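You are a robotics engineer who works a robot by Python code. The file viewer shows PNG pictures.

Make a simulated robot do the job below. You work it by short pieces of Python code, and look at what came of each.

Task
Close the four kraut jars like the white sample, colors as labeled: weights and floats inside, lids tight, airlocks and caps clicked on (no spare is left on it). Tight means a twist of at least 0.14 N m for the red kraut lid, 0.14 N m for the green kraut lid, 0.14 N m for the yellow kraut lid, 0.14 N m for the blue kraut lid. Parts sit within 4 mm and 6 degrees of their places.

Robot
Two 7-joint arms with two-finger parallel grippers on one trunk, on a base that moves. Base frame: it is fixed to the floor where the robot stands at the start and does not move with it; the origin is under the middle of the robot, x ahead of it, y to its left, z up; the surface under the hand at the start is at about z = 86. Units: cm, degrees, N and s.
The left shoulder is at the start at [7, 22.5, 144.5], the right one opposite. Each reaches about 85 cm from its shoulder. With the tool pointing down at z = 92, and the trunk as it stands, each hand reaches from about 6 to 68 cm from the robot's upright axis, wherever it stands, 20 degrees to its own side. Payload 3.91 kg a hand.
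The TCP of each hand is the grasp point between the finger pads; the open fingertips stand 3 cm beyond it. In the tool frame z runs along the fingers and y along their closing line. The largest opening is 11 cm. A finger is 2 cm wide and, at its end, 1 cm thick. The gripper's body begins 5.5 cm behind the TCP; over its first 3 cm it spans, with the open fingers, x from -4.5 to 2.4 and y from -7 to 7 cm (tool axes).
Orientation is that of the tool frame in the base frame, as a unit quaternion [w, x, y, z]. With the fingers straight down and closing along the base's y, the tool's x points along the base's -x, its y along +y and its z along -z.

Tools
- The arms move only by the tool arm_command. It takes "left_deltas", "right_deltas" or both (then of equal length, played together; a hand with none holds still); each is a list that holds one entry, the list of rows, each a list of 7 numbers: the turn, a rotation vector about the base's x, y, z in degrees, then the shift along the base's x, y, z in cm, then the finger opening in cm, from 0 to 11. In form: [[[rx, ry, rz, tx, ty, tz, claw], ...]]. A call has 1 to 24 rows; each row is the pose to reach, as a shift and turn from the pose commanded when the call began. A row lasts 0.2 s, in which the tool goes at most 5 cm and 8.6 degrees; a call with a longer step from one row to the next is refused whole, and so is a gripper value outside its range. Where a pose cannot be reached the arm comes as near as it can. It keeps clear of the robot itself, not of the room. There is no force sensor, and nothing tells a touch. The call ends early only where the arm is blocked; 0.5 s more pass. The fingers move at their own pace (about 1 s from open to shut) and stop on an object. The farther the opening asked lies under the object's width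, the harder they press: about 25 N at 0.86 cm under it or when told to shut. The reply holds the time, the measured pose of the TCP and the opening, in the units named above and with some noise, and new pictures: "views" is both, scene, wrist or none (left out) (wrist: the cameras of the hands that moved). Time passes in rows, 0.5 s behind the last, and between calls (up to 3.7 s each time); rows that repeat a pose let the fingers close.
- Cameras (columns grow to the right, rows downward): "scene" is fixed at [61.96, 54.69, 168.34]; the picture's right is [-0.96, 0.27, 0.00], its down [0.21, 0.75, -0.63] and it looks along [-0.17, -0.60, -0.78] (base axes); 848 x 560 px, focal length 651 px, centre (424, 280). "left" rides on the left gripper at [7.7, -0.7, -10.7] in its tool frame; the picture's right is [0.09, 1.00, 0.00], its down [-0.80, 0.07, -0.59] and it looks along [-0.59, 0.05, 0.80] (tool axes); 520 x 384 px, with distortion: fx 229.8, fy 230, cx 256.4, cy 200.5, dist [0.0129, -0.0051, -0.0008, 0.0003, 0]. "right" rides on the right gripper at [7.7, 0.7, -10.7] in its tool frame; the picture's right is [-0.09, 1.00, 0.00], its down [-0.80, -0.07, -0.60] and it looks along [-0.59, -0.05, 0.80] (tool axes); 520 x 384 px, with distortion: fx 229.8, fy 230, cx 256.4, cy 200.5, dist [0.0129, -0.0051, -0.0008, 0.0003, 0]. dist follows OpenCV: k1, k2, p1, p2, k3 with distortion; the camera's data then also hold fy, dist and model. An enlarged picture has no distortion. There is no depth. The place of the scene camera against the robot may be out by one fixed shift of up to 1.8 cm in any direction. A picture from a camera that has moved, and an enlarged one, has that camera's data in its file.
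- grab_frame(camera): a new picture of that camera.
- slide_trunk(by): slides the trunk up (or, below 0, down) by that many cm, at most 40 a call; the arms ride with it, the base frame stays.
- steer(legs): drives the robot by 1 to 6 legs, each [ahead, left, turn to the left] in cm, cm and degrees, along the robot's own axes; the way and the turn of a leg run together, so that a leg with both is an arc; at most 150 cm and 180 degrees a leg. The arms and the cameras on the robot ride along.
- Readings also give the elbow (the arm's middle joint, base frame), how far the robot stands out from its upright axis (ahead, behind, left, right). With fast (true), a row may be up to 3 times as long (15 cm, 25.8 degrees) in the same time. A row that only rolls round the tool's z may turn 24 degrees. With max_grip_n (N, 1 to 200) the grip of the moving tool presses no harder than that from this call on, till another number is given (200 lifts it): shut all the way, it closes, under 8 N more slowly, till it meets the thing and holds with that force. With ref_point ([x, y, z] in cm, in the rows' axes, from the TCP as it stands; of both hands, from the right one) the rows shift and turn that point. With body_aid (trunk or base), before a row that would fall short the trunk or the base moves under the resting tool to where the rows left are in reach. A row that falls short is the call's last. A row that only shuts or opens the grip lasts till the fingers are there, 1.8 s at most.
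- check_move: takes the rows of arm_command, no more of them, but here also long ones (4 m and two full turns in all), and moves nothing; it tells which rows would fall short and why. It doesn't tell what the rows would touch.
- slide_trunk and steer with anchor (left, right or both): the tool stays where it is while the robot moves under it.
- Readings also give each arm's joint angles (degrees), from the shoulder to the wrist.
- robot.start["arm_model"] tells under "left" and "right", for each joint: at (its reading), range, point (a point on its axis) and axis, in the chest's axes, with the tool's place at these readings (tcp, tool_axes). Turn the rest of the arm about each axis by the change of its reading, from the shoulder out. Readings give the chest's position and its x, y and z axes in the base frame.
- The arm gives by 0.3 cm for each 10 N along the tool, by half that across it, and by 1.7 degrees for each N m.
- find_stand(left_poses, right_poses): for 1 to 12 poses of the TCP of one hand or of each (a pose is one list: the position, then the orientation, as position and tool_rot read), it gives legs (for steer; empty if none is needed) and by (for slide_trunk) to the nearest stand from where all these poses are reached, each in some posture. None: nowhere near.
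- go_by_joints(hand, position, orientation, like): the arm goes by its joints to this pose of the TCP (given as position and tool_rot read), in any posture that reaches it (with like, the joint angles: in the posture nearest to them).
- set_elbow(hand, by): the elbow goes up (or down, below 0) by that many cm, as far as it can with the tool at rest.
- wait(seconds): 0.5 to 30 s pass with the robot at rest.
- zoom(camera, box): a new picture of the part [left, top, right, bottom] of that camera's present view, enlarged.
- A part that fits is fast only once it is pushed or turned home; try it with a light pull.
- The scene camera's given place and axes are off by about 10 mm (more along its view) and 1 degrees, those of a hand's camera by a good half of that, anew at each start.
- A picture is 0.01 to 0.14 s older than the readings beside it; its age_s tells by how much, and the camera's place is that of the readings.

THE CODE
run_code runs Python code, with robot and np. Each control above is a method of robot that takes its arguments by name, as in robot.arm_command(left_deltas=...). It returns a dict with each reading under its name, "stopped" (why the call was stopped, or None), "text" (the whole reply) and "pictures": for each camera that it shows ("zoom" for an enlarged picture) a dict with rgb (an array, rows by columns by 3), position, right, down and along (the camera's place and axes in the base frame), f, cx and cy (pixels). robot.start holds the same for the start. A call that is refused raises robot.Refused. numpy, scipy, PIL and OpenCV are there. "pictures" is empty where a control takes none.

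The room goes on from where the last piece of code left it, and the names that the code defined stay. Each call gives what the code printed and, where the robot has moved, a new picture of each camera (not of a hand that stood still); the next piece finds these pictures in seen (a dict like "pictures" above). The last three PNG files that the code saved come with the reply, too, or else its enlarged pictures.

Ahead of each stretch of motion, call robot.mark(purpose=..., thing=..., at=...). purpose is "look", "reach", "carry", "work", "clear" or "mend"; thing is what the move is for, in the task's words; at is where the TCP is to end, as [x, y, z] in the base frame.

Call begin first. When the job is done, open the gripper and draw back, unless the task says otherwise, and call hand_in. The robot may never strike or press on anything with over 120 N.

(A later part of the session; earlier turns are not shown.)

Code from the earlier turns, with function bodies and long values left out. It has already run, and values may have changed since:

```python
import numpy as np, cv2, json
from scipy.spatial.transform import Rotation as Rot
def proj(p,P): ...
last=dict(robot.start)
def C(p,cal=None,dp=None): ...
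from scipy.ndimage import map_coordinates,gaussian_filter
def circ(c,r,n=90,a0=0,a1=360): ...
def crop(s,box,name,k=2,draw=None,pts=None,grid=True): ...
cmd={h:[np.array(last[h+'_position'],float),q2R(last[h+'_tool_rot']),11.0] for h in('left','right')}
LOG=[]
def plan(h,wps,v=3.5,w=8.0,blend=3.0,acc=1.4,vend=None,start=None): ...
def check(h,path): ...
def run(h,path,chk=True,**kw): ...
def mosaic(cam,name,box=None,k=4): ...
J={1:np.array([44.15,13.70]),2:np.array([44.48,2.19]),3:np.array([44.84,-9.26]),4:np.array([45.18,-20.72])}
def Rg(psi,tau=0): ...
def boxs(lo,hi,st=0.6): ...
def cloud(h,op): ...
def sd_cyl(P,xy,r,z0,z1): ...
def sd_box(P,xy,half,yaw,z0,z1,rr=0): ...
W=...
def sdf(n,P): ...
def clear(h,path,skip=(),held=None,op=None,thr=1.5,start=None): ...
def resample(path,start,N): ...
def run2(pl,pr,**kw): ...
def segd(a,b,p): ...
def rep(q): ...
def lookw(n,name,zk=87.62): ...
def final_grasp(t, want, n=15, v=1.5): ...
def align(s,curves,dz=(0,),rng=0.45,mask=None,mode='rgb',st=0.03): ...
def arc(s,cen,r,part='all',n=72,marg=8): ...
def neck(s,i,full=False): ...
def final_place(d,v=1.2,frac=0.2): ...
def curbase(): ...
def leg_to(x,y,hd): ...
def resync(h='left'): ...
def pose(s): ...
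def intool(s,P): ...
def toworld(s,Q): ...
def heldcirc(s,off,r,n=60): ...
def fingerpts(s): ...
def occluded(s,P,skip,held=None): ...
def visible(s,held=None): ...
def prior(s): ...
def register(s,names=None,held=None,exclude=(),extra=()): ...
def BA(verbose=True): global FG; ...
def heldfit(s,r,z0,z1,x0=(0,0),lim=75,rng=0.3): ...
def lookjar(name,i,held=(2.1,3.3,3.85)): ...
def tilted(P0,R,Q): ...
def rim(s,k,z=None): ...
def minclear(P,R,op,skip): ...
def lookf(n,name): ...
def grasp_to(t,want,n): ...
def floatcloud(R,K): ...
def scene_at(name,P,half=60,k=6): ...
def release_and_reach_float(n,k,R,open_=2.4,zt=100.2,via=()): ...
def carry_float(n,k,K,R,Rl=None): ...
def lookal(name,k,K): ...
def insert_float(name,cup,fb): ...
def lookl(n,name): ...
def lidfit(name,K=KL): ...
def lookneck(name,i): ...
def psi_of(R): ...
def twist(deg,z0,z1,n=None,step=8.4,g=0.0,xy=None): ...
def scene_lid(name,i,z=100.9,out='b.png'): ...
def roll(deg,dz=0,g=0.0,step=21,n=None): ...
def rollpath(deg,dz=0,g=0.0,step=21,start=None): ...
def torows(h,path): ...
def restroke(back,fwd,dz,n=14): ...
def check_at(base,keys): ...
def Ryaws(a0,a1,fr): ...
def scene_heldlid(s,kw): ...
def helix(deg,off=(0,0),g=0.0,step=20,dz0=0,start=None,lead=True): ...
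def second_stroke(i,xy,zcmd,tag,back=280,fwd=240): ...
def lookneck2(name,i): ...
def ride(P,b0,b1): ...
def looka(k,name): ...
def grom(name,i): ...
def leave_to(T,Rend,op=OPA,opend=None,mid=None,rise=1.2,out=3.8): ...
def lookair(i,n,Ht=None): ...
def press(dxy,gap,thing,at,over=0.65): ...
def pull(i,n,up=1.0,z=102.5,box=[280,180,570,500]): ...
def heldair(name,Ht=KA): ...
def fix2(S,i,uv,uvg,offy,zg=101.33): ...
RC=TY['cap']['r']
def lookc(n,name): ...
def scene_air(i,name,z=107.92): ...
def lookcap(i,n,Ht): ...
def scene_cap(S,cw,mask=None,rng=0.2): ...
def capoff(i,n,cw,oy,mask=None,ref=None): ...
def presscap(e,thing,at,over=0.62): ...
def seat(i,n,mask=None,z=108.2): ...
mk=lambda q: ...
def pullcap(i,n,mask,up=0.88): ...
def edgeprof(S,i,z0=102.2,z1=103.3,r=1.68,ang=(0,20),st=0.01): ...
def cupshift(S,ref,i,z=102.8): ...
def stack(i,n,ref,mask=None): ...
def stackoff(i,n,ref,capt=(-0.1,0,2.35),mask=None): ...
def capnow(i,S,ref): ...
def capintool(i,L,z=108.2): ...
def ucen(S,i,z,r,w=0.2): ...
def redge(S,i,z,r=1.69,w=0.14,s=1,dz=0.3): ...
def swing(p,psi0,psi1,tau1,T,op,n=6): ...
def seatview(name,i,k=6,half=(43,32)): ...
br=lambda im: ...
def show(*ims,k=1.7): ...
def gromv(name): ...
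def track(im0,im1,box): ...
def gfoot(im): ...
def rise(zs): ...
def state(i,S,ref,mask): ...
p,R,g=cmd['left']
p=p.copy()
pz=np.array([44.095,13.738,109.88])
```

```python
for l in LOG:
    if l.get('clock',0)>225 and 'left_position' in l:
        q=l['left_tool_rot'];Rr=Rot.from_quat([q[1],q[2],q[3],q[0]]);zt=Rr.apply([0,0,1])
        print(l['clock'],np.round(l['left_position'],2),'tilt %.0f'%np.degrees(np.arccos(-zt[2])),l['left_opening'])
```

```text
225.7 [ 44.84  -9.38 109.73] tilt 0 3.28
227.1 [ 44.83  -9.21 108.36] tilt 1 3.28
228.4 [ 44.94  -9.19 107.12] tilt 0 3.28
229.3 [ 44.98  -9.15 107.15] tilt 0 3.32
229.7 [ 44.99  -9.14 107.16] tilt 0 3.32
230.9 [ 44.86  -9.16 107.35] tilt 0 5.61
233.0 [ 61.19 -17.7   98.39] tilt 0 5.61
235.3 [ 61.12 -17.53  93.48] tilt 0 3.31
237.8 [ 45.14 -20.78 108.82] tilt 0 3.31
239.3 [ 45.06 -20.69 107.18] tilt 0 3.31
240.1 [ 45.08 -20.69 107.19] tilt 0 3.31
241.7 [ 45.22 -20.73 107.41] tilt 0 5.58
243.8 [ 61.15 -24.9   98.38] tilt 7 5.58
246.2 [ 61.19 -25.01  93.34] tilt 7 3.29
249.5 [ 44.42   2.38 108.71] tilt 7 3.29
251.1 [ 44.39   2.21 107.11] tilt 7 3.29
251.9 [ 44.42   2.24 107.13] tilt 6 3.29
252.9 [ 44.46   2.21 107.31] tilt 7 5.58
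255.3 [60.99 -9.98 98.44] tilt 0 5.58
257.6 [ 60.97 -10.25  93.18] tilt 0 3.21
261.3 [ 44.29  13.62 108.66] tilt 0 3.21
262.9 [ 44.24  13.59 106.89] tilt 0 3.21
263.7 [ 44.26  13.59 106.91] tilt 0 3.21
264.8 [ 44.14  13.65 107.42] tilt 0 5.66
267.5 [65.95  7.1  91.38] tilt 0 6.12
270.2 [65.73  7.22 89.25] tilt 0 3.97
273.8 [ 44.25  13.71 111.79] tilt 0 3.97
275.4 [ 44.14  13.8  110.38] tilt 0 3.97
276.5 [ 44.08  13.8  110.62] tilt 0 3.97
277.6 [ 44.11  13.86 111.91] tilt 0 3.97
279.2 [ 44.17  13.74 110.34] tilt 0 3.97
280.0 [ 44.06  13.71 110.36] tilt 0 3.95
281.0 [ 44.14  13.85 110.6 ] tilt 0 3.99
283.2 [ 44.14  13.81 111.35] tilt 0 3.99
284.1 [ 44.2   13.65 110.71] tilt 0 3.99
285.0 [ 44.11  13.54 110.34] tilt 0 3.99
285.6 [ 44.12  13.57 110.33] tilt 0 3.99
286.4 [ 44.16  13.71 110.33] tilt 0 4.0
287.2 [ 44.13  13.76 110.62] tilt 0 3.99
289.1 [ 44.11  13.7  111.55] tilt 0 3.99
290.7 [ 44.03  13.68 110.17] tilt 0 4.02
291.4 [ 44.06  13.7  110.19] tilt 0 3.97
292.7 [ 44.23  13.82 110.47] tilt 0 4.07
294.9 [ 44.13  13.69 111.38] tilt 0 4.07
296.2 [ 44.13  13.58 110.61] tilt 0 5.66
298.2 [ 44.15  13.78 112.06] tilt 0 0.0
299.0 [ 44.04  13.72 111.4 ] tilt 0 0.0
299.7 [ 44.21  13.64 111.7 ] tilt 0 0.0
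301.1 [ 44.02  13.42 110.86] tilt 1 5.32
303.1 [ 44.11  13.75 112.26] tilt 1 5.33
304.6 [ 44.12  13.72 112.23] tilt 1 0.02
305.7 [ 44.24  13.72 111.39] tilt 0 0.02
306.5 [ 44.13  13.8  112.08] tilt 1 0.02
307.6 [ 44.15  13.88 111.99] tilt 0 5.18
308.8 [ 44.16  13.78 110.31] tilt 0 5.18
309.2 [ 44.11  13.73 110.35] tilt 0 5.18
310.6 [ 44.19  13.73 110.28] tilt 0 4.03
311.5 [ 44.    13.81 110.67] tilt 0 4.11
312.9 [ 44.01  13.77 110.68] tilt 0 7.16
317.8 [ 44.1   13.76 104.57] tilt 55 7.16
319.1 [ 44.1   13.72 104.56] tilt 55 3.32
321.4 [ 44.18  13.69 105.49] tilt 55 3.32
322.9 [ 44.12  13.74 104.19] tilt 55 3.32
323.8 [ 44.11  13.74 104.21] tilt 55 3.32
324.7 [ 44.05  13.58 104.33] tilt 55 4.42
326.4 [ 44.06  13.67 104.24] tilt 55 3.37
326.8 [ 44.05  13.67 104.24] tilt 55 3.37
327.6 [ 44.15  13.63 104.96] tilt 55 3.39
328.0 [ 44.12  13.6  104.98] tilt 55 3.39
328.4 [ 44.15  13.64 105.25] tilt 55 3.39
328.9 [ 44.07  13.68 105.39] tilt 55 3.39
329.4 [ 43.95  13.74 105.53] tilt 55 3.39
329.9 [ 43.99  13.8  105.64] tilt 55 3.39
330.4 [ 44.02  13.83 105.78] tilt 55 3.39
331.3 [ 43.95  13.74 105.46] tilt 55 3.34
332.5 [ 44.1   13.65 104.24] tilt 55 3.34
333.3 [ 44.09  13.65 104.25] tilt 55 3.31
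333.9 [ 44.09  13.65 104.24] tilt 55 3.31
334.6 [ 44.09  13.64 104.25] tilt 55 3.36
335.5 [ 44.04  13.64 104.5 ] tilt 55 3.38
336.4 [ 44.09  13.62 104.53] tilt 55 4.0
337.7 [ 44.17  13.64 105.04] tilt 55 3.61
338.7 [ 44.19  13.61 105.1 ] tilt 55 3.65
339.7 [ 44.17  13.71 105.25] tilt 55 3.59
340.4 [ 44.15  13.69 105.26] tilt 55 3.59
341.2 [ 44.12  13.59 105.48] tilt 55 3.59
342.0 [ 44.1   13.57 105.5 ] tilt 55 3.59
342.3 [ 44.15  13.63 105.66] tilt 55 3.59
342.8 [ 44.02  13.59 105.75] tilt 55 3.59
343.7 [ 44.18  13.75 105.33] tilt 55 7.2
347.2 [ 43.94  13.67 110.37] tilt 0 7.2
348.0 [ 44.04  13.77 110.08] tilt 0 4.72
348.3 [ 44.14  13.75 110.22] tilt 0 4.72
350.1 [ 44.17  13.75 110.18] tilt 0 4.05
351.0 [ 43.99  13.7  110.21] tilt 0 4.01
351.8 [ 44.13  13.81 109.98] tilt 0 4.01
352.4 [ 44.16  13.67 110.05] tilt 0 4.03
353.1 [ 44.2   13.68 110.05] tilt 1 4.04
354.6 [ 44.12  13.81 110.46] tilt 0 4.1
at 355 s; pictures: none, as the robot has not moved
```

```python
print(curbase())
def tiltpose(i,psi,tau=40,z0=103.9,b=1.3):
    R=Rg(psi,tau);return np.r_[J[i],z0]-R.apply([0,0,b]),R
cb=curbase();Cst=(-1,0,-15.5,cb[3])
for k in (2,3,4): W['cap%d'%k]=('c',J[k],2.07,107.15,108.35)
for i in (1,2,3,4):
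    for psi in (-20,-35,-58,-80,-110):
        P,R=tiltpose(i,psi)
        t=check_at(Cst,[('a',np.r_[J[i],111.5]+[0,0,0],psi,0),('b',P,psi,40),('c',P+[0,0,2.8],psi,40)])
        print(i,psi,t[:230].replace('\n',' '))
        if i in(1,2,4): clear('left',[(P,R,5.5)],skip=('air%d'%i,'cap%d'%i),start=[P,R,5.5],thr=2.5)
for k in (2,3,4): W.pop('cap%d'%k)
```

```text
(6.75, -0.88, -19.8, -6.570000000000022)
1 -20 every row is in reach
clearance 1 rows {'neck1': (1.15, 'tip', 0), 'grom1': (1.96, 'tip', 0)}
1 -35 every row is in reach
clearance 1 rows {'neck1': (1.15, 'tip', 0), 'grom1': (1.96, 'tip', 0)}
1 -58 every row is in reach
clearance 1 rows {'neck1': (1.15, 'tip', 0), 'grom1': (1.96, 'tip', 0)}
1 -80 every row is in reach
clearance 1 rows {'sample_top': (0.26, 'cam', 0), 'neck1': (1.15, 'tip', 0), 'grom1': (1.96, 'tip', 0)}
1 -110 every row is in reach
clearance 1 rows {'sample_top': (0.92, 'cam', 0), 'neck1': (1.15, 'tip', 0), 'grom1': (1.96, 'tip', 0)}
2 -20 every row is in reach
clearance 1 rows {'neck2': (1.15, 'tip', 0), 'grom2': (1.96, 'tip', 0)}
2 -35 every row is in reach
clearance 1 rows {'neck2': (1.15, 'tip', 0), 'cap1': (1.83, 'rail', 0), 'grom2': (1.96, 'tip', 0), 'air1': (2.23, 'rail', 0)}
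2 -58 every row is in reach
clearance 1 rows {'cap1': (0.81, 'rail', 0), 'neck2': (1.15, 'tip', 0), 'air1': (1.33, 'rail', 0), 'grom2': (1.96, 'tip', 0)}
2 -80 every row is in reach
clearance 1 rows {'cap1': (0.41, 'cam', 0), 'air1': (0.92, 'cam', 0), 'neck2': (1.15, 'tip', 0), 'grom2': (1.96, 'tip', 0)}
2 -110 every row is in reach
clearance 1 rows {'neck2': (1.15, 'tip', 0), 'cap1': (1.39, 'rail', 0), 'air1': (1.91, 'rail', 0), 'grom2': (1.96, 'tip', 0)}
3 -20 every row is in reach
3 -35 every row is in reach
3 -58 every row is in reach
3 -80 every row is in reach
3 -110 every row is in reach
4 -20 every row is in reach
clearance 1 rows {'neck4': (1.15, 'tip', 0), 'grom4': (1.96, 'tip', 0)}
4 -35 every row is in reach
clearance 1 rows {'neck4': (1.15, 'tip', 0), 'cap3': (1.83, 'rail', 0), 'grom4': (1.96, 'tip', 0), 'air3': (2.2, 'rail', 0)}
4 -58 every row is in reach
clearance 1 rows {'cap3': (0.81, 'rail', 0), 'neck4': (1.15, 'tip', 0), 'air3': (1.31, 'rail', 0), 'grom4': (1.96, 'tip', 0)}
4 -80 every row is in reach
clearance 1 rows {'cap3': (0.42, 'cam', 0), 'air3': (0.91, 'cam', 0), 'neck4': (1.15, 'tip', 0), 'grom4': (1.96, 'tip', 0)}
4 -110 every row is in reach
clearance 1 rows {'neck4': (1.15, 'tip', 0), 'cap3': (1.39, 'rail', 0), 'air3': (1.89, 'rail', 0), 'grom4': (1.96, 'tip', 0)}
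at 355 s; pictures: scene
```

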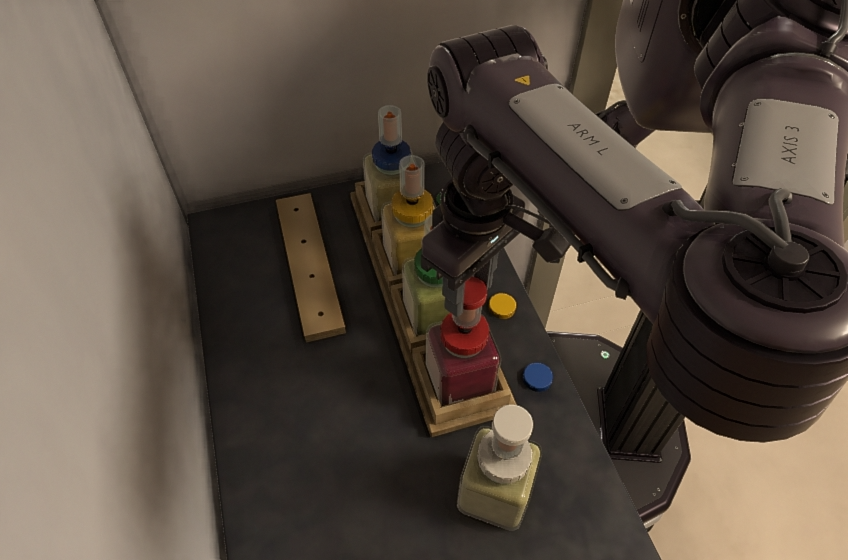

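```python
def tiltpath(i,p,psi0,psi1,op=5.8,tau=40,z0=103.9,b=1.3,n=6,off=(0,0,0)):
    """swing about the jar axis from the vertical cap pose p to the tilted cup pose"""
    T,R=tiltpose(i,psi1,tau,z0,b);T=T+off;wp=[]
    c0=p-[0,0,b];c1=T+R.apply([0,0,b])
    for k in range(1,n+1):
        f=k/n;Rk=Rg(psi0+(psi1-psi0)*f,tau*f);c=c0+(c1-c0)*np.array([f,f,f**1.3]);wp.append((c-Rk.apply([0,0,b]),Rk,op))
    return wp
p,R,g=cmd['left'];p1=p-[0,0,0.26]
for psi in(-45,-58,-66,-120,-135):
    path=plan('left',tiltpath(1,p1,-58,psi),start=[p1,R,5.8])
    print(psi,check('left',[(p1,R,5.8)]+path)[:400]);clear('left',path,start=[p1,R,5.8],thr=2.5)
```

```text
-45 left hand would fall short: row 4, 5, 6, 7, 8 (row 4: joint 4 at its end (1 is at the shoulder); short by 0.9 cm and 8.0 degrees; another posture of the arm reaches the last pose; with body_aid the robot looks for a place from which the rows are in reach)
clearance 7 rows {'cap1': (0.78, 'tip', 0), 'neck1': (1.15, 'tip', 6), 'air1': (1.17, 'tip', 0), 'grom1': (2.1, 'tip', 6)}
-58 left hand would fall short: row 4, 5, 6, 7, 8 (row 4: joint 4 at its end (1 is at the shoulder); short by 0.9 cm and 8.0 degrees; another posture of the arm reaches the last pose; with body_aid the robot looks for a place from which the rows are in reach)
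clearance 7 rows {'cap1': (0.78, 'tip', 0), 'neck1': (1.15, 'tip', 6), 'air1': (1.17, 'tip', 1), 'grom1': (2.1, 'tip', 6)}
-66 left hand would fall short: row 4, 5, 6, 7, 8 (row 4: joint 4 at its end (1 is at the shoulder); short by 0.8 cm and 7.0 degrees; another posture of the arm reaches the last pose; with body_aid the robot looks for a place from which the rows are in reach)
clearance 7 rows {'cap1': (0.78, 'tip', 0), 'neck1': (1.15, 'tip', 6), 'air1': (1.17, 'tip', 1), 'grom1': (2.1, 'tip', 6)}
-120 every row is in reach
clearance 11 rows {'cap1': (0.78, 'tip', 1), 'neck1': (1.15, 'tip', 10), 'air1': (1.17, 'tip', 2), 'grom1': (2.1, 'tip', 10)}
-135 every row is in reach
clearance 13 rows {'cap1': (0.78, 'tip', 2), 'neck1': (1.15, 'tip', 12), 'air1': (1.16, 'tip', 1), 'grom1': (2.1, 'tip', 12)}
at 355 s; pictures: scene
```

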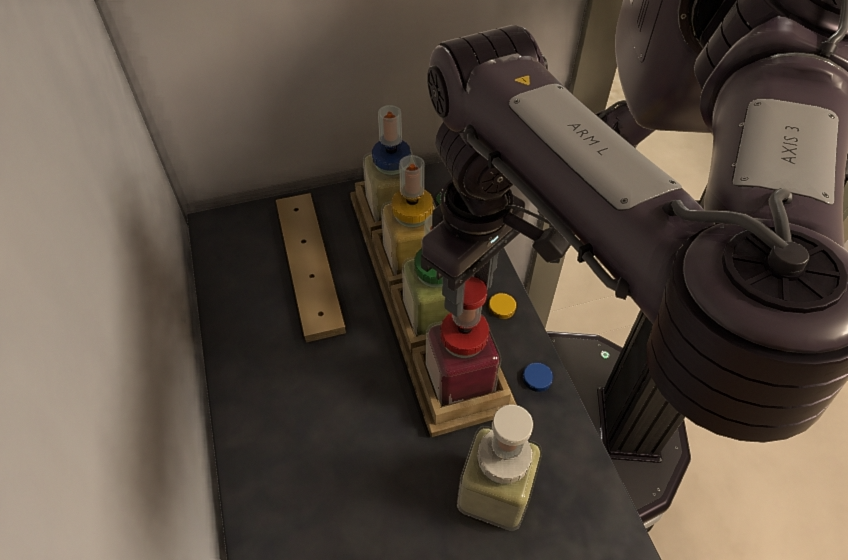

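```python
T,RT=tiltpose(1,-120)
robot.mark(purpose="mend",thing="red airlock",at=[float(v) for v in T])
run('left',[(p1,R,0),(p1,R,5.8)],chk=False)
assert last['left_opening']>5.5
path=plan('left',tiltpath(1,p1,-58,-120,off=(-0.05,0,0.05)))
run('left',path)
mosaic('left','L132');register('L132')
def cupside(i,L,dz=0.12):
    w=np.r_[J[i],102.69+dz]
    cur=[arc(L,w+[0,0,4.48],RC,(0,75)),arc(L,w+[0,0,5.4],RC,(0,75))]
    # side edges of the cup as seen from the camera
    c=C(L);v=c['position'][:2]-w[:2];dd=np.linalg.norm(v);a0=np.arctan2(v[1],v[0]);lim=np.arccos(1.68/dd)
    zs=np.linspace(0.4,4.0,14);ed=[(np.c_[np.full(14,w[0]+1.68*np.cos(a0+s*lim)),np.full(14,w[1]+1.68*np.sin(a0+s*lim)),w[2]+zs],np.tile([0,0,1.],(14,1))) for s in(-1,1)]
    d,vv,P=align(L,cur+ed+[arc(L,w,1.68,(0,75))],rng=0.4)
    print('cup axis',w+d,vv,'in tool',intool(L,np.r_[(w+d)[:2],103.9]));return w+d,P
wc,P=cupside(1,'L132')
crop('L132',[700,250,1350,950],'a.png',1.3,fingerpts('L132')+[P])
```

```text
left t 355.8 pos [ 44.096  13.654 110.263] err [ 0.001 -0.084  0.163] rot err [-0.196  0.482 -0.299] read-cam [ 0.014  0.066 -0.043] open 5.77 
  q [104.1, 75.6, -109.2, 140.1, -83.6, -1.6, 115.5] elbow [39.77, 41.81, 139.74] chest [7.01, -0.59, 138.23]
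left t 359.0 pos [ 44.697  14.447 105.062] err [ 0.171 -0.012  0.116] rot err [ 0.133  0.007 -0.295] read-cam [0.013 0.033 0.048] open 5.77 
  q [92.3, 92.1, -115.6, 119.8, -58.7, 27.0, 16.8] elbow [32.2, 46.01, 137.13] chest [6.97, -0.62, 137.88]
register L132 dp [-0.082  0.01  -0.079  0.004  0.027  0.018] prior [-0.082  0.01  -0.079  0.004  0.027  0.018] tcp [ 44.706  14.453 105.092] {}
cup axis [ 44.16   13.718 102.81 ] 3.49 in tool [ 0.066 -0.099  1.499]
at 360 s; pictures: scene, left, a.png
```

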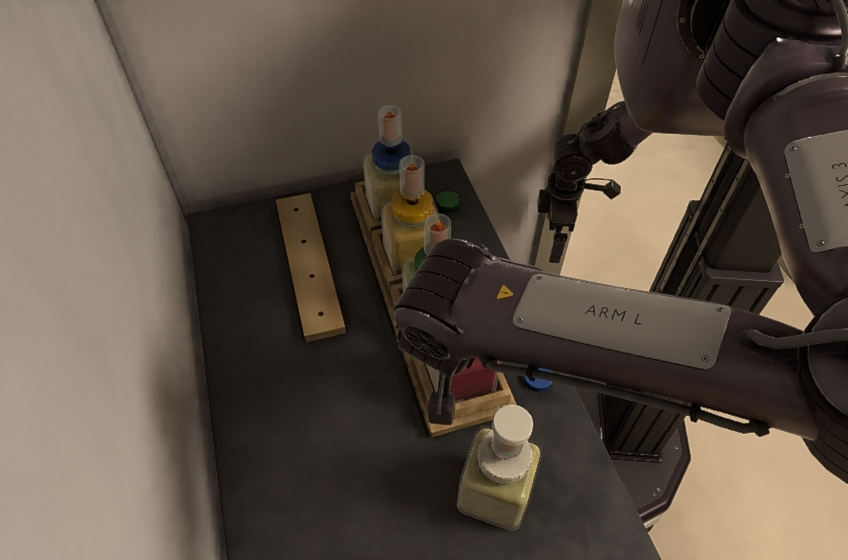

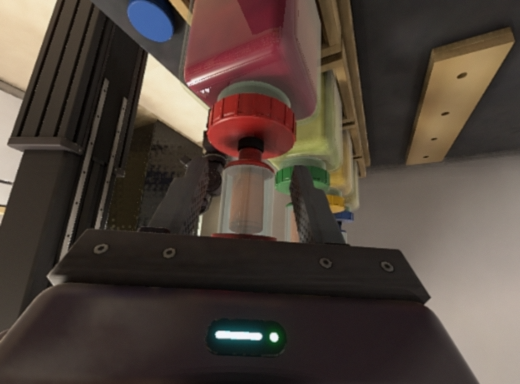

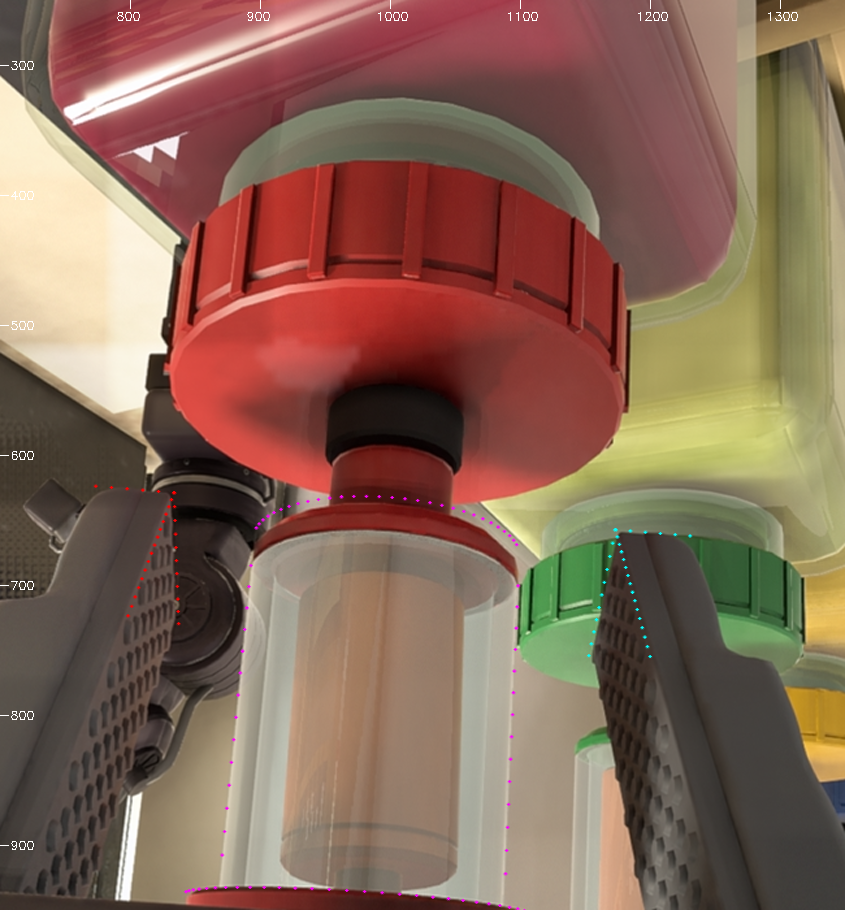

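```python
ref0=seatview('L132s',1).copy()
p,R,g=cmd['left'];pg=p+R.apply([0,-0.1,0])
robot.mark(purpose="mend",thing="red airlock",at=[float(v) for v in pg])
run('left',[(pg,R,g),(pg,R,0)],max_grip_n=26)
ref1=seatview('L133s',1).copy()
mosaic('left','L133');register('L133');wc,P=cupside(1,'L133')
show(ref0,ref1)
```

```text
left t 360.7 pos [ 44.657  14.476 104.985] err [ 0.218 -0.033  0.039] rot err [ 0.067 -0.093 -0.322] read-cam [-0.157  0.054  0.235] open 3.3 
  q [92.2, 92.4, -115.5, 120.1, -58.7, 27.0, 16.8] elbow [32.01, 46.18, 136.81] chest [6.99, -0.62, 137.88]
register L133 dp [ 0.003  0.09  -0.046 -0.078  0.027  0.118] prior [ 0.003  0.09  -0.046 -0.078  0.027  0.118] tcp [ 44.578  14.503 105.102] {}
cup axis [ 43.968  13.382 102.81 ] 3.92 in tool [-0.206  0.041  1.74 ]
at 361 s; pictures: scene, left, a.png
```

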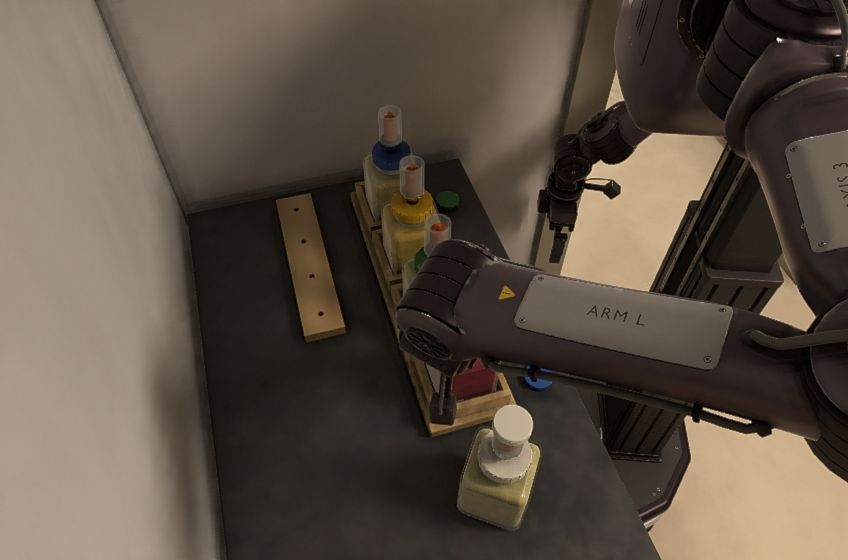

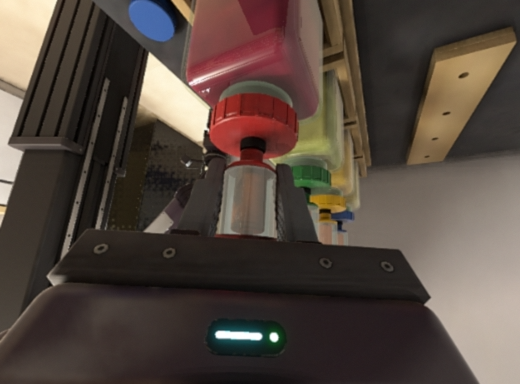

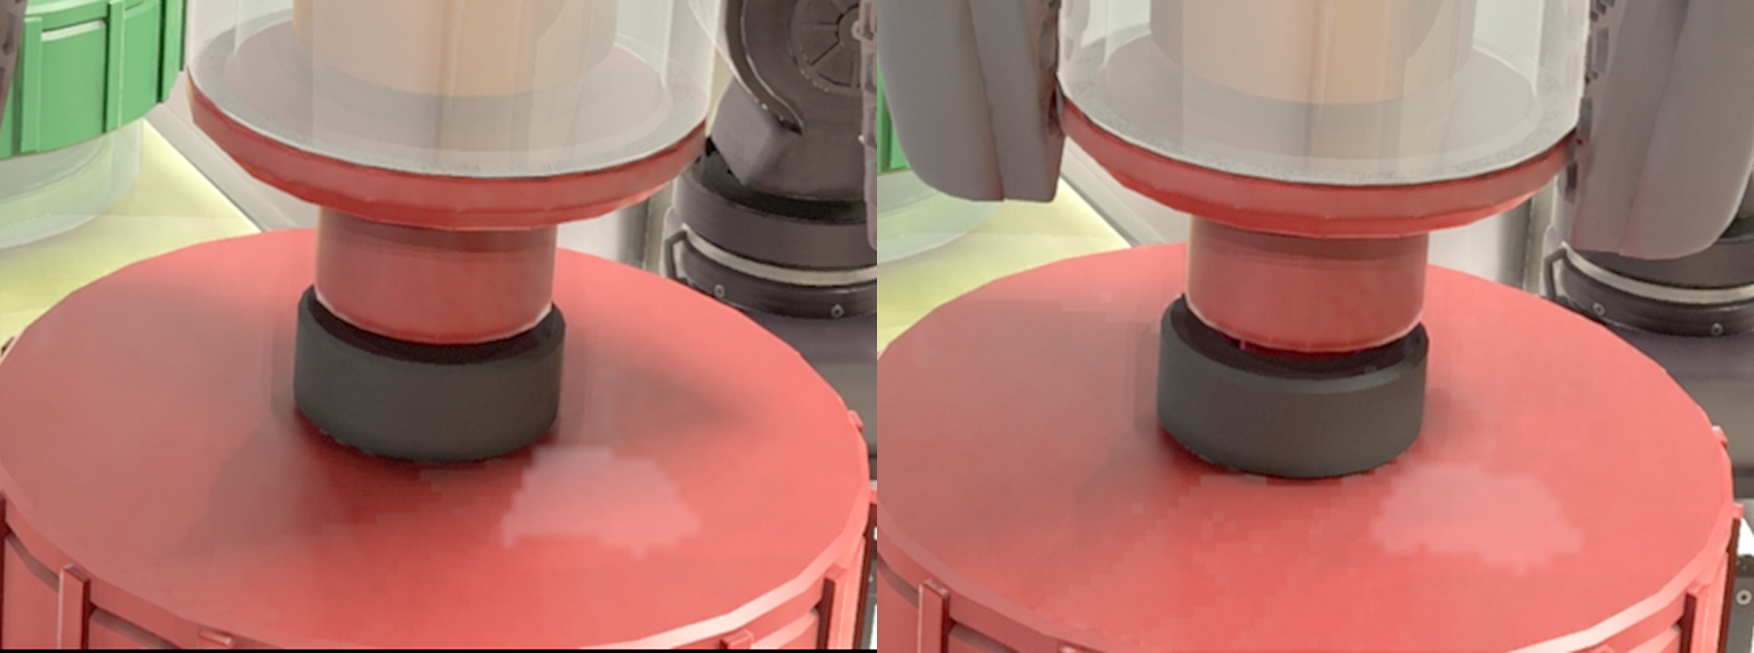

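```python
ph=pg+R.apply([0,0.055,0])
BOX=[208,112,294,176]
run('left',[(pg+[0,0,0.6],R,0),(ph+[0,0,1.7],R,0),(ph+[0,0,2.6],R,0),(ph+[0,0,2.0],R,0),(ph+[0,0,1.2],R,0),(ph+[0,0,0.8],R,0)])
im=seatview('L134s',1).copy();show(ref0,im)
```

```text
left t 362.3 pos [ 44.618  14.387 105.897] err [ 0.132 -0.094  0.151] rot err [ 0.108  0.111 -0.41 ] read-cam [ 0.082  0.003 -0.027] open 3.3 
  q [92.0, 92.8, -113.6, 120.7, -60.0, 27.5, 17.4] elbow [31.54, 46.36, 136.67] chest [6.97, -0.61, 137.88]
at 362 s; pictures: scene, left, a.png
```

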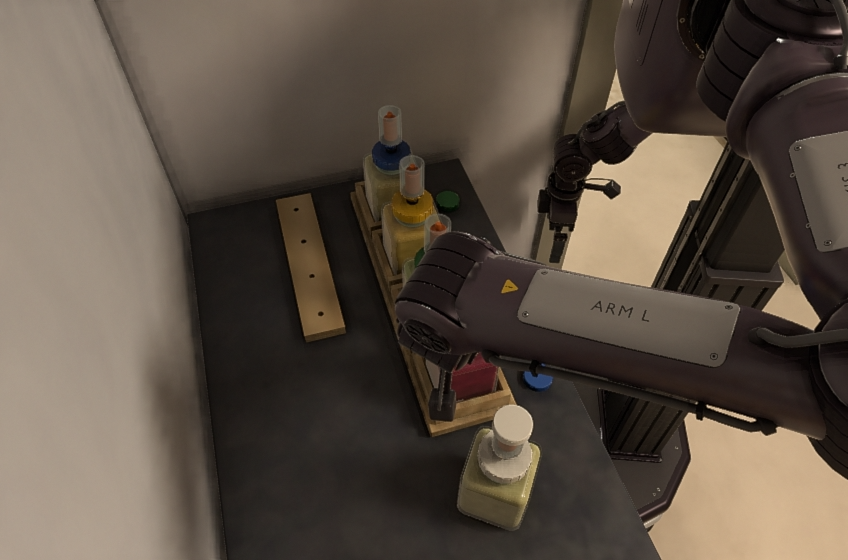

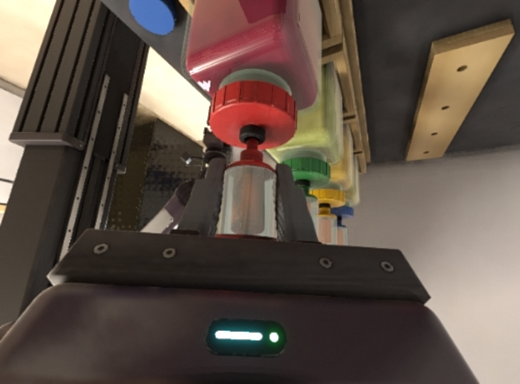

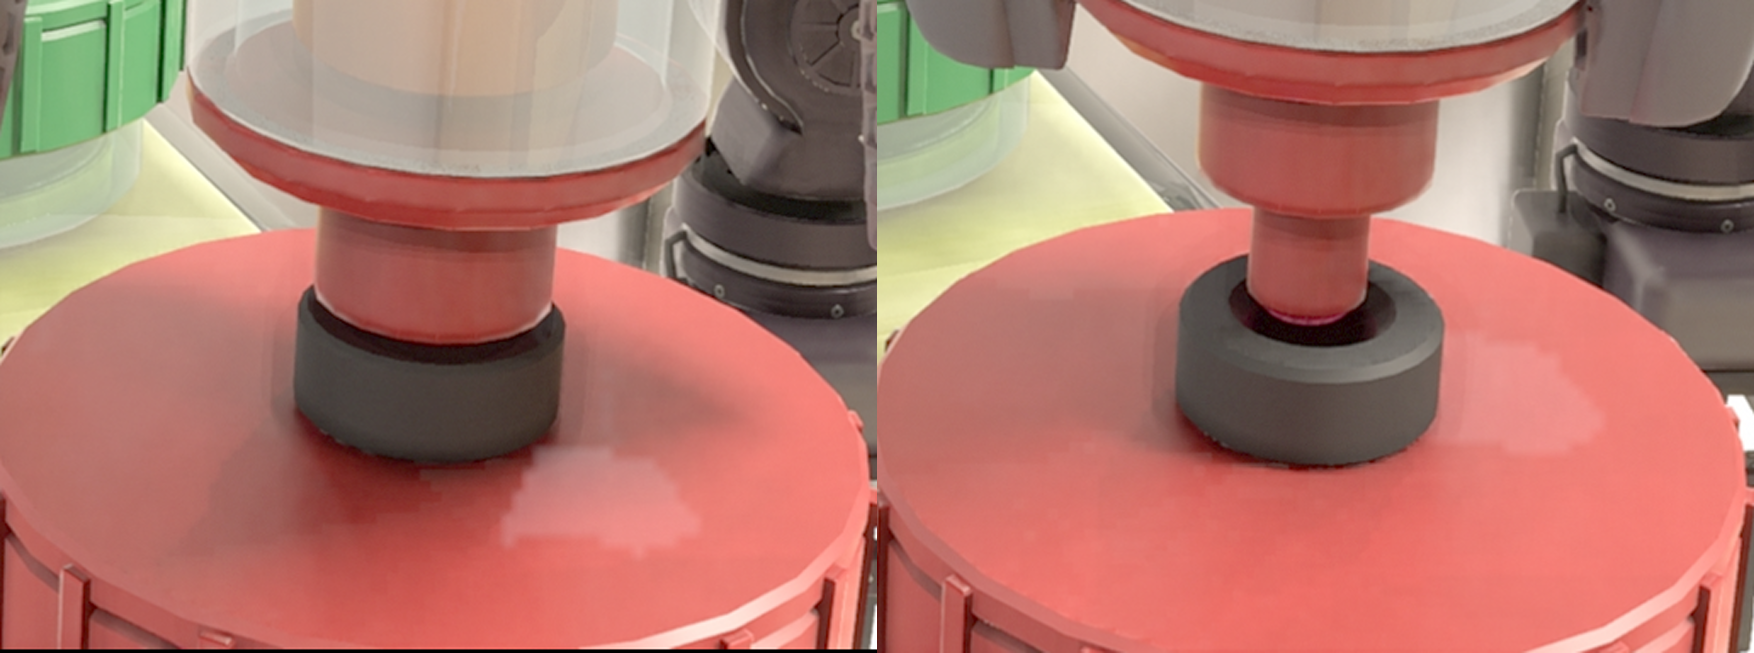

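```python
u=np.array([-np.cos(np.radians(-120)),-np.sin(np.radians(-120)),0])
g0=gromv('L134g').copy()
robot.mark(purpose="work",thing="red airlock",at=[float(v) for v in ph-[0,0,0.12]])
run('left',[(ph+[0,0,0.35],R,0),(ph+[0,0,-0.1],R,0),(ph+[0,0,-0.48]-0.06*u,R,0),(ph+[0,0,-0.72]-0.1*u,R,0)])
g1=gromv('L135g').copy()
run('left',[(ph+[0,0,-0.4]-0.05*u,R,0),(ph+[0,0,-0.12],R,0)])
g2=gromv('L136g').copy()
show(g0,g1,g2,k=1.2)
```

```text
left t 363.2 pos [ 44.635  14.623 104.827] err [0.199 0.228 0.601] rot err [-0.043  0.007 -0.353] read-cam [-0.065 -0.123  0.173] open 3.3 
  q [90.6, 91.9, -114.4, 119.6, -58.1, 27.0, 16.6] elbow [32.06, 46.23, 137.28] chest [6.75, -0.53, 137.85]
left t 363.8 pos [ 44.633  14.614 104.84 ] err [0.147 0.132 0.014] rot err [ 0.032 -0.015 -0.32 ] read-cam [-0.063 -0.114  0.17 ] open 3.3 
  q [90.6, 92.3, -114.1, 119.9, -58.4, 26.9, 16.7] elbow [32.15, 46.23, 136.9] chest [6.92, -0.5, 137.96]
at 364 s; pictures: scene, left, a.png
```

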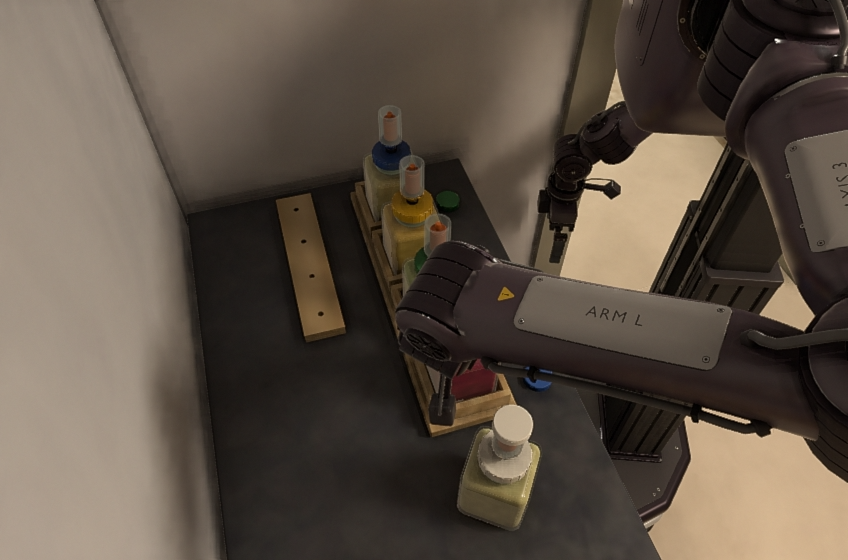

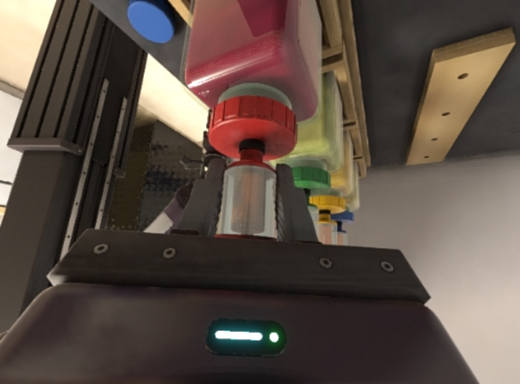

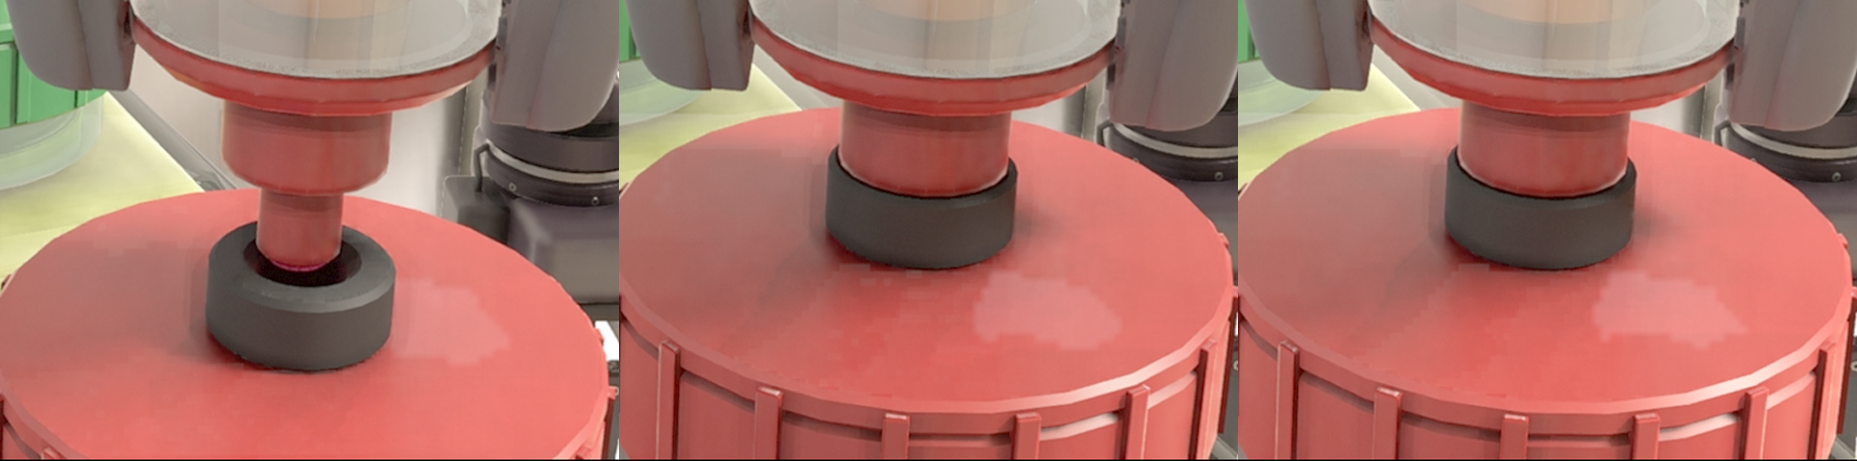

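```python
pn=ph+[0,0,-0.12]
robot.mark(purpose="work",thing="red airlock",at=[float(v) for v in pn+[0,0,0.3]])
run('left',[(pn,R,0)]*4+[(pn+[0,0,0.15]+0.04*u,R,0),(pn+[0,0,0.32]+0.08*u,R,0)],max_grip_n=3)
g3=gromv('L137g').copy()
show(g2,g3,k=1.7)
```

```text
left t 365.3 pos [ 44.63   14.436 105.04 ] err [ 0.103 -0.115 -0.105] rot err [ 0.132 -0.009 -0.384] read-cam [0.    0.184 0.13 ] open 3.37 
  q [90.6, 92.4, -113.8, 120.1, -58.8, 27.0, 16.8] elbow [31.95, 46.32, 136.95] chest [6.94, -0.49, 137.98]
at 365 s; pictures: scene, a.png
```

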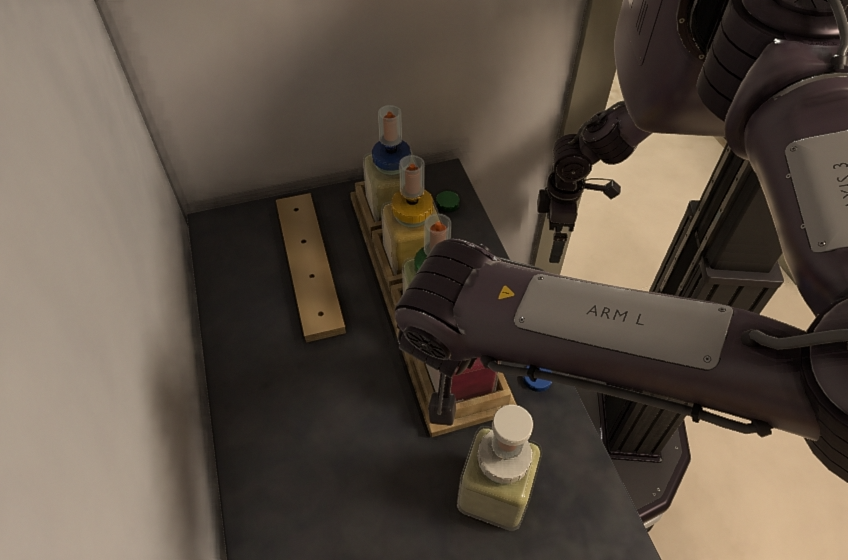

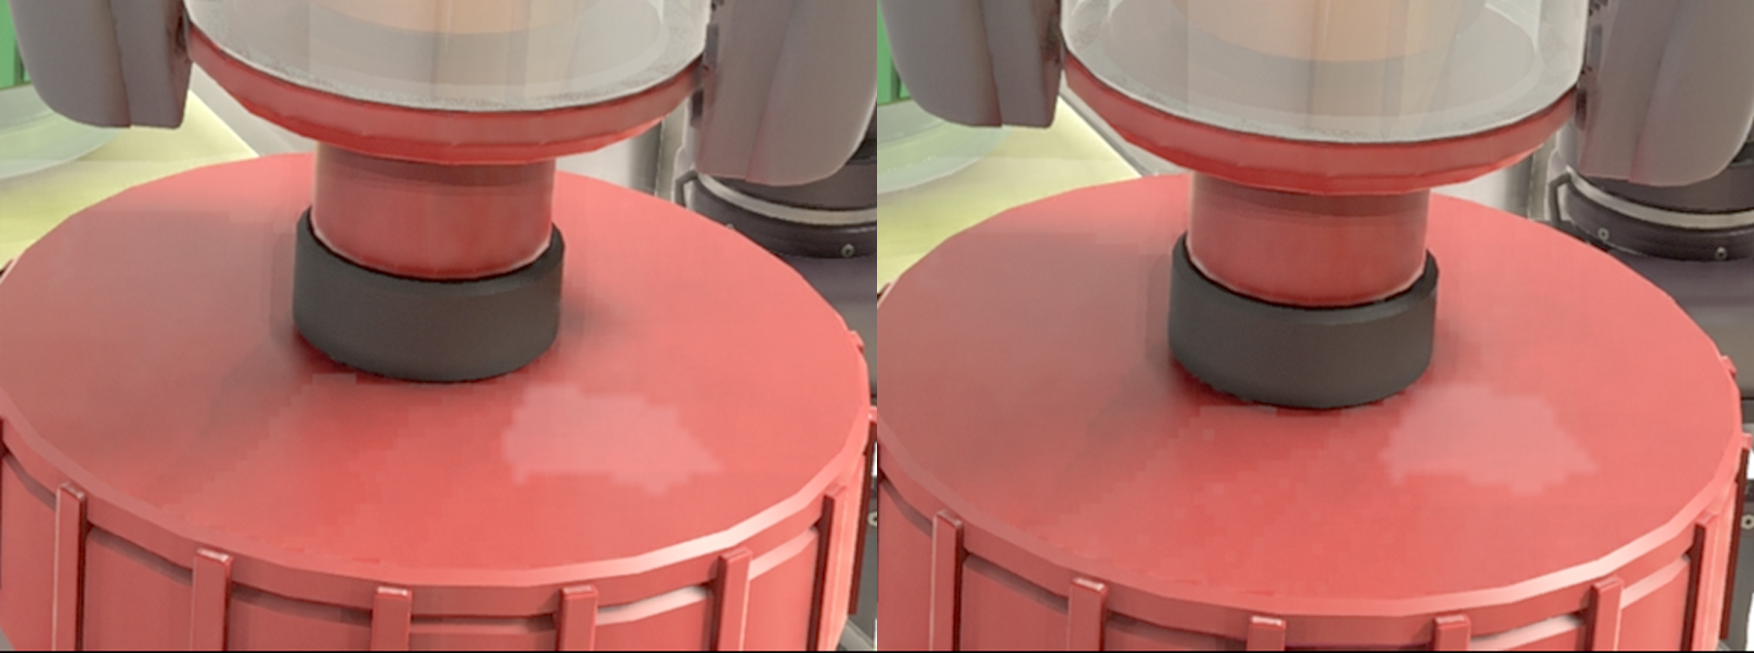

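```python
p,R,g=cmd['left'];p=p.copy();pcap=np.r_[ph[:2],p[2]+3.4]
robot.mark(purpose="work",thing="red cap",at=[float(v) for v in pcap+[0,0,0.4]])
run('left',[(p,R,5.0)],chk=False);assert last['left_opening']>4.8
run('left',[(p+[0,0,1.0],R,5.0),(pcap-[0,0,0.9],R,5.0),(pcap,R,5.0)])
mosaic('left','L138');register('L138')
def capside(i,L,z=108.22):
    w=np.r_[J[i],z];d,v,P=align(L,[arc(L,w-[0,0,0.1],RC,(0,70)),arc(L,w-[0,0,1.06],RC,(0,70))]+[arc(L,np.r_[J[i],102.93],1.68,(0,70))],rng=0.3)
    print('cap top',w+d,v,'in tool',intool(L,w+d-[0,0,0.5]));return P
P=capside(1,'L138')
crop('L138',[750,300,1300,950],'a.png',1.4,fingerpts('L138')+[P])
```

```text
left t 366.2 pos [ 44.755  14.455 105.222] err [ 0.229 -0.096  0.077] rot err [ 0.071 -0.01  -0.306] read-cam [-0.035  0.095  0.128] open 4.99 
  q [90.8, 92.5, -113.6, 120.0, -59.1, 27.2, 16.8] elbow [32.2, 46.27, 136.87] chest [6.93, -0.51, 137.99]
left t 367.9 pos [ 44.518  14.566 108.702] err [0.032 0.085 0.156] rot err [ 0.129  0.005 -0.388] read-cam [ 0.072 -0.016 -0.052] open 4.99 
  q [93.2, 95.2, -108.8, 123.3, -64.8, 29.4, 19.1] elbow [30.5, 46.56, 136.95] chest [6.93, -0.51, 137.99]
register L138 dp [-0.028  0.043 -0.017  0.03  -0.013 -0.021] prior [-0.028  0.043 -0.017  0.03  -0.013 -0.021] tcp [ 44.56   14.563 108.671] {}
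cap top [ 44.036  13.519 108.22 ] 3.15 in tool [-0.283  0.077  1.477]
at 370 s; pictures: scene, left, a.png
```

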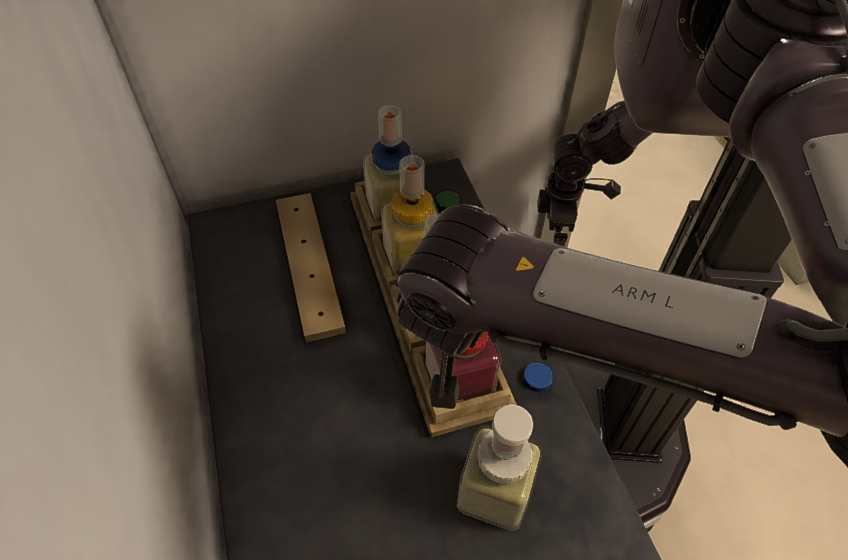

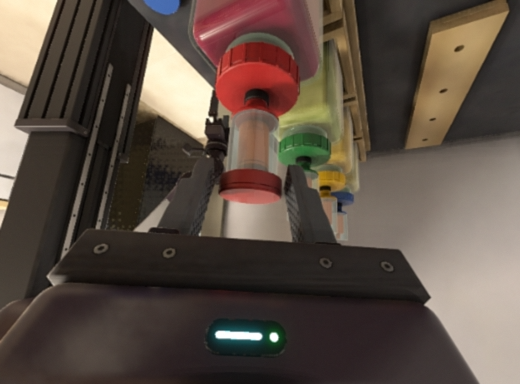

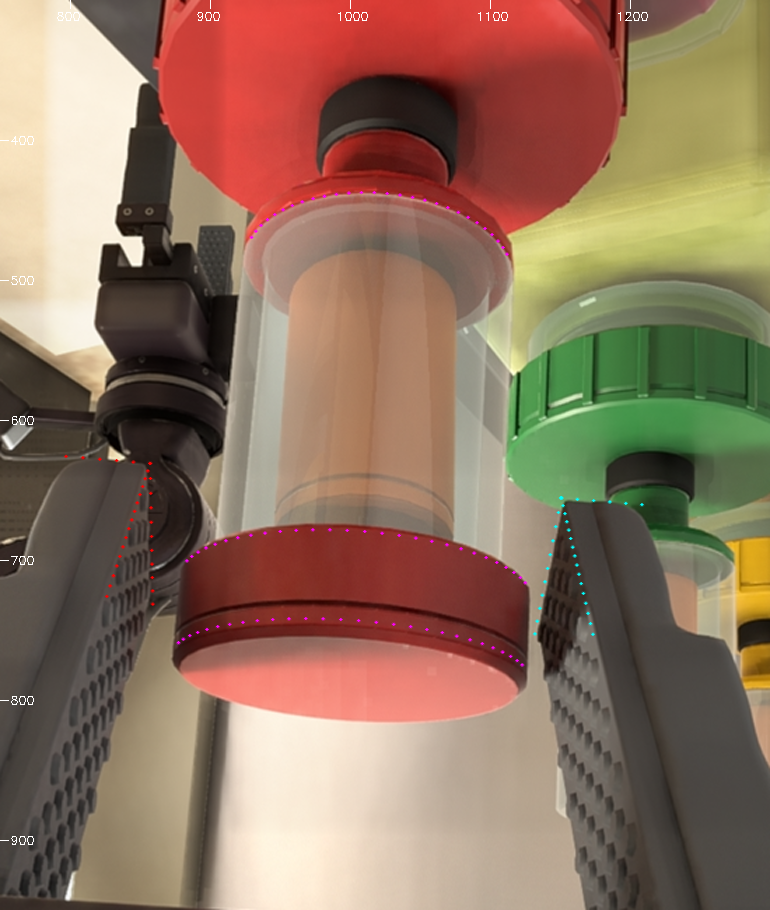

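```python
def sidey(L,i,r,zs,rng=0.35):
    """tool-y of a cylinder's axis from its two silhouette edges"""
    c=C(L);w=np.r_[J[i],0];v=c['position'][:2]-w[:2];dd=np.linalg.norm(v);a0=np.arctan2(v[1],v[0]);lim=np.arccos(r/dd)
    F=gaussian_filter(c['rgb'].astype(float),(1,1,0));out=[];t,R=pose(L);ty=R.apply([0,1,0])
    for s in(-1,1):
        P=np.c_[np.full(len(zs),w[0]+r*np.cos(a0+s*lim)),np.full(len(zs),w[1]+r*np.sin(a0+s*lim)),zs]
        ds=np.arange(-rng,rng,0.005);pr=[]
        for d in ds:
            q=proj(c,P+d*ty);pr.append(np.stack([map_coordinates(F[...,k],[q[:,1],q[:,0]],order=1) for k in range(3)],1))
        g=np.linalg.norm(np.gradient(np.array(pr),axis=0),axis=2).mean(1);out.append(ds[np.argmax(g)])
    y=intool(L,np.r_[J[i],np.mean(zs)])[1]+np.mean(out);print(L,'edges',np.round(out,3),'tool y',round(y,3));return y
sidey('L133',1,1.68,np.linspace(105.2,106.8,10));sidey('L133',1,1.68,np.linspace(103.2,104.6,10));sidey('L132',1,1.68,np.linspace(103.2,104.6,10))
sidey('L138',1,RC,np.linspace(107.3,108.0,10));sidey('L138',1,1.68,np.linspace(105.2,106.8,10))
sidey('L133',1,0.9,np.linspace(100.85,101.25,5));sidey('L132',1,0.9,np.linspace(100.85,101.25,5));sidey('L138',1,0.9,np.linspace(100.85,101.25,5))
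```

```text
L133 edges [-0.04  -0.025] tool y -0.008
L133 edges [-0.04 -0.02] tool y -0.004
L132 edges [0.015 0.015] tool y -0.095
L138 edges [-0.06   0.035] tool y 0.061
L138 edges [-0.01 -0.01] tool y 0.066
L133 edges [-0.01  0.03] tool y 0.037
L132 edges [-0.01   0.025] tool y -0.101
L138 edges [-0.02  0.01] tool y 0.078
at 370 s; pictures: none, as the robot has not moved
```

```python
pq=pcap+R.apply([0,0.07,0])
BOX=[212,92,298,156]
run('left',[(pq,R,4.6),(pq,R,0)],max_grip_n=3)
mosaic('left','L139');register('L139');sidey('L139',1,RC,np.linspace(107.3,108.0,10));sidey('L139',1,0.9,np.linspace(100.85,101.25,5))
h0=crop('L139',[800,330,1250,850],None,1.6).copy()
run('left',[(pq+[0,0,0.2],R,0),(pq+[0,0,0.42],R,0)])
mosaic('left','L140');h1=crop('L140',[800,330,1250,850],None,1.6)
show(h0,h1,k=1.0)
```

```text
left t 372.8 pos [ 44.527  14.518 108.699] err [-0.02   0.072  0.153] rot err [ 0.154  0.015 -0.491] read-cam [ 0.063 -0.088 -0.089] open 4.06 
  q [92.9, 94.9, -108.6, 123.0, -64.7, 29.5, 19.1] elbow [30.95, 46.4, 137.2] chest [6.9, -0.49, 137.98]
register L139 dp [-0.08   0.045  0.068  0.032 -0.04  -0.042] prior [-0.08   0.045  0.068  0.032 -0.04  -0.042] tcp [ 44.558  14.47  108.652] {}
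L139 edges [0.09  0.005] tool y 0.075
L139 edges [-0.07 -0.02] tool y -0.016
left t 374.1 pos [ 44.602  14.373 109.143] err [ 0.055 -0.073  0.177] rot err [-0.033 -0.106 -0.352] read-cam [-0.072  0.107  0.037] open 4.07 
  q [93.2, 95.3, -108.0, 123.5, -65.2, 29.7, 19.4] elbow [30.77, 46.56, 137.26] chest [6.92, -0.51, 137.99]
at 375 s; pictures: scene, left, a.png
```

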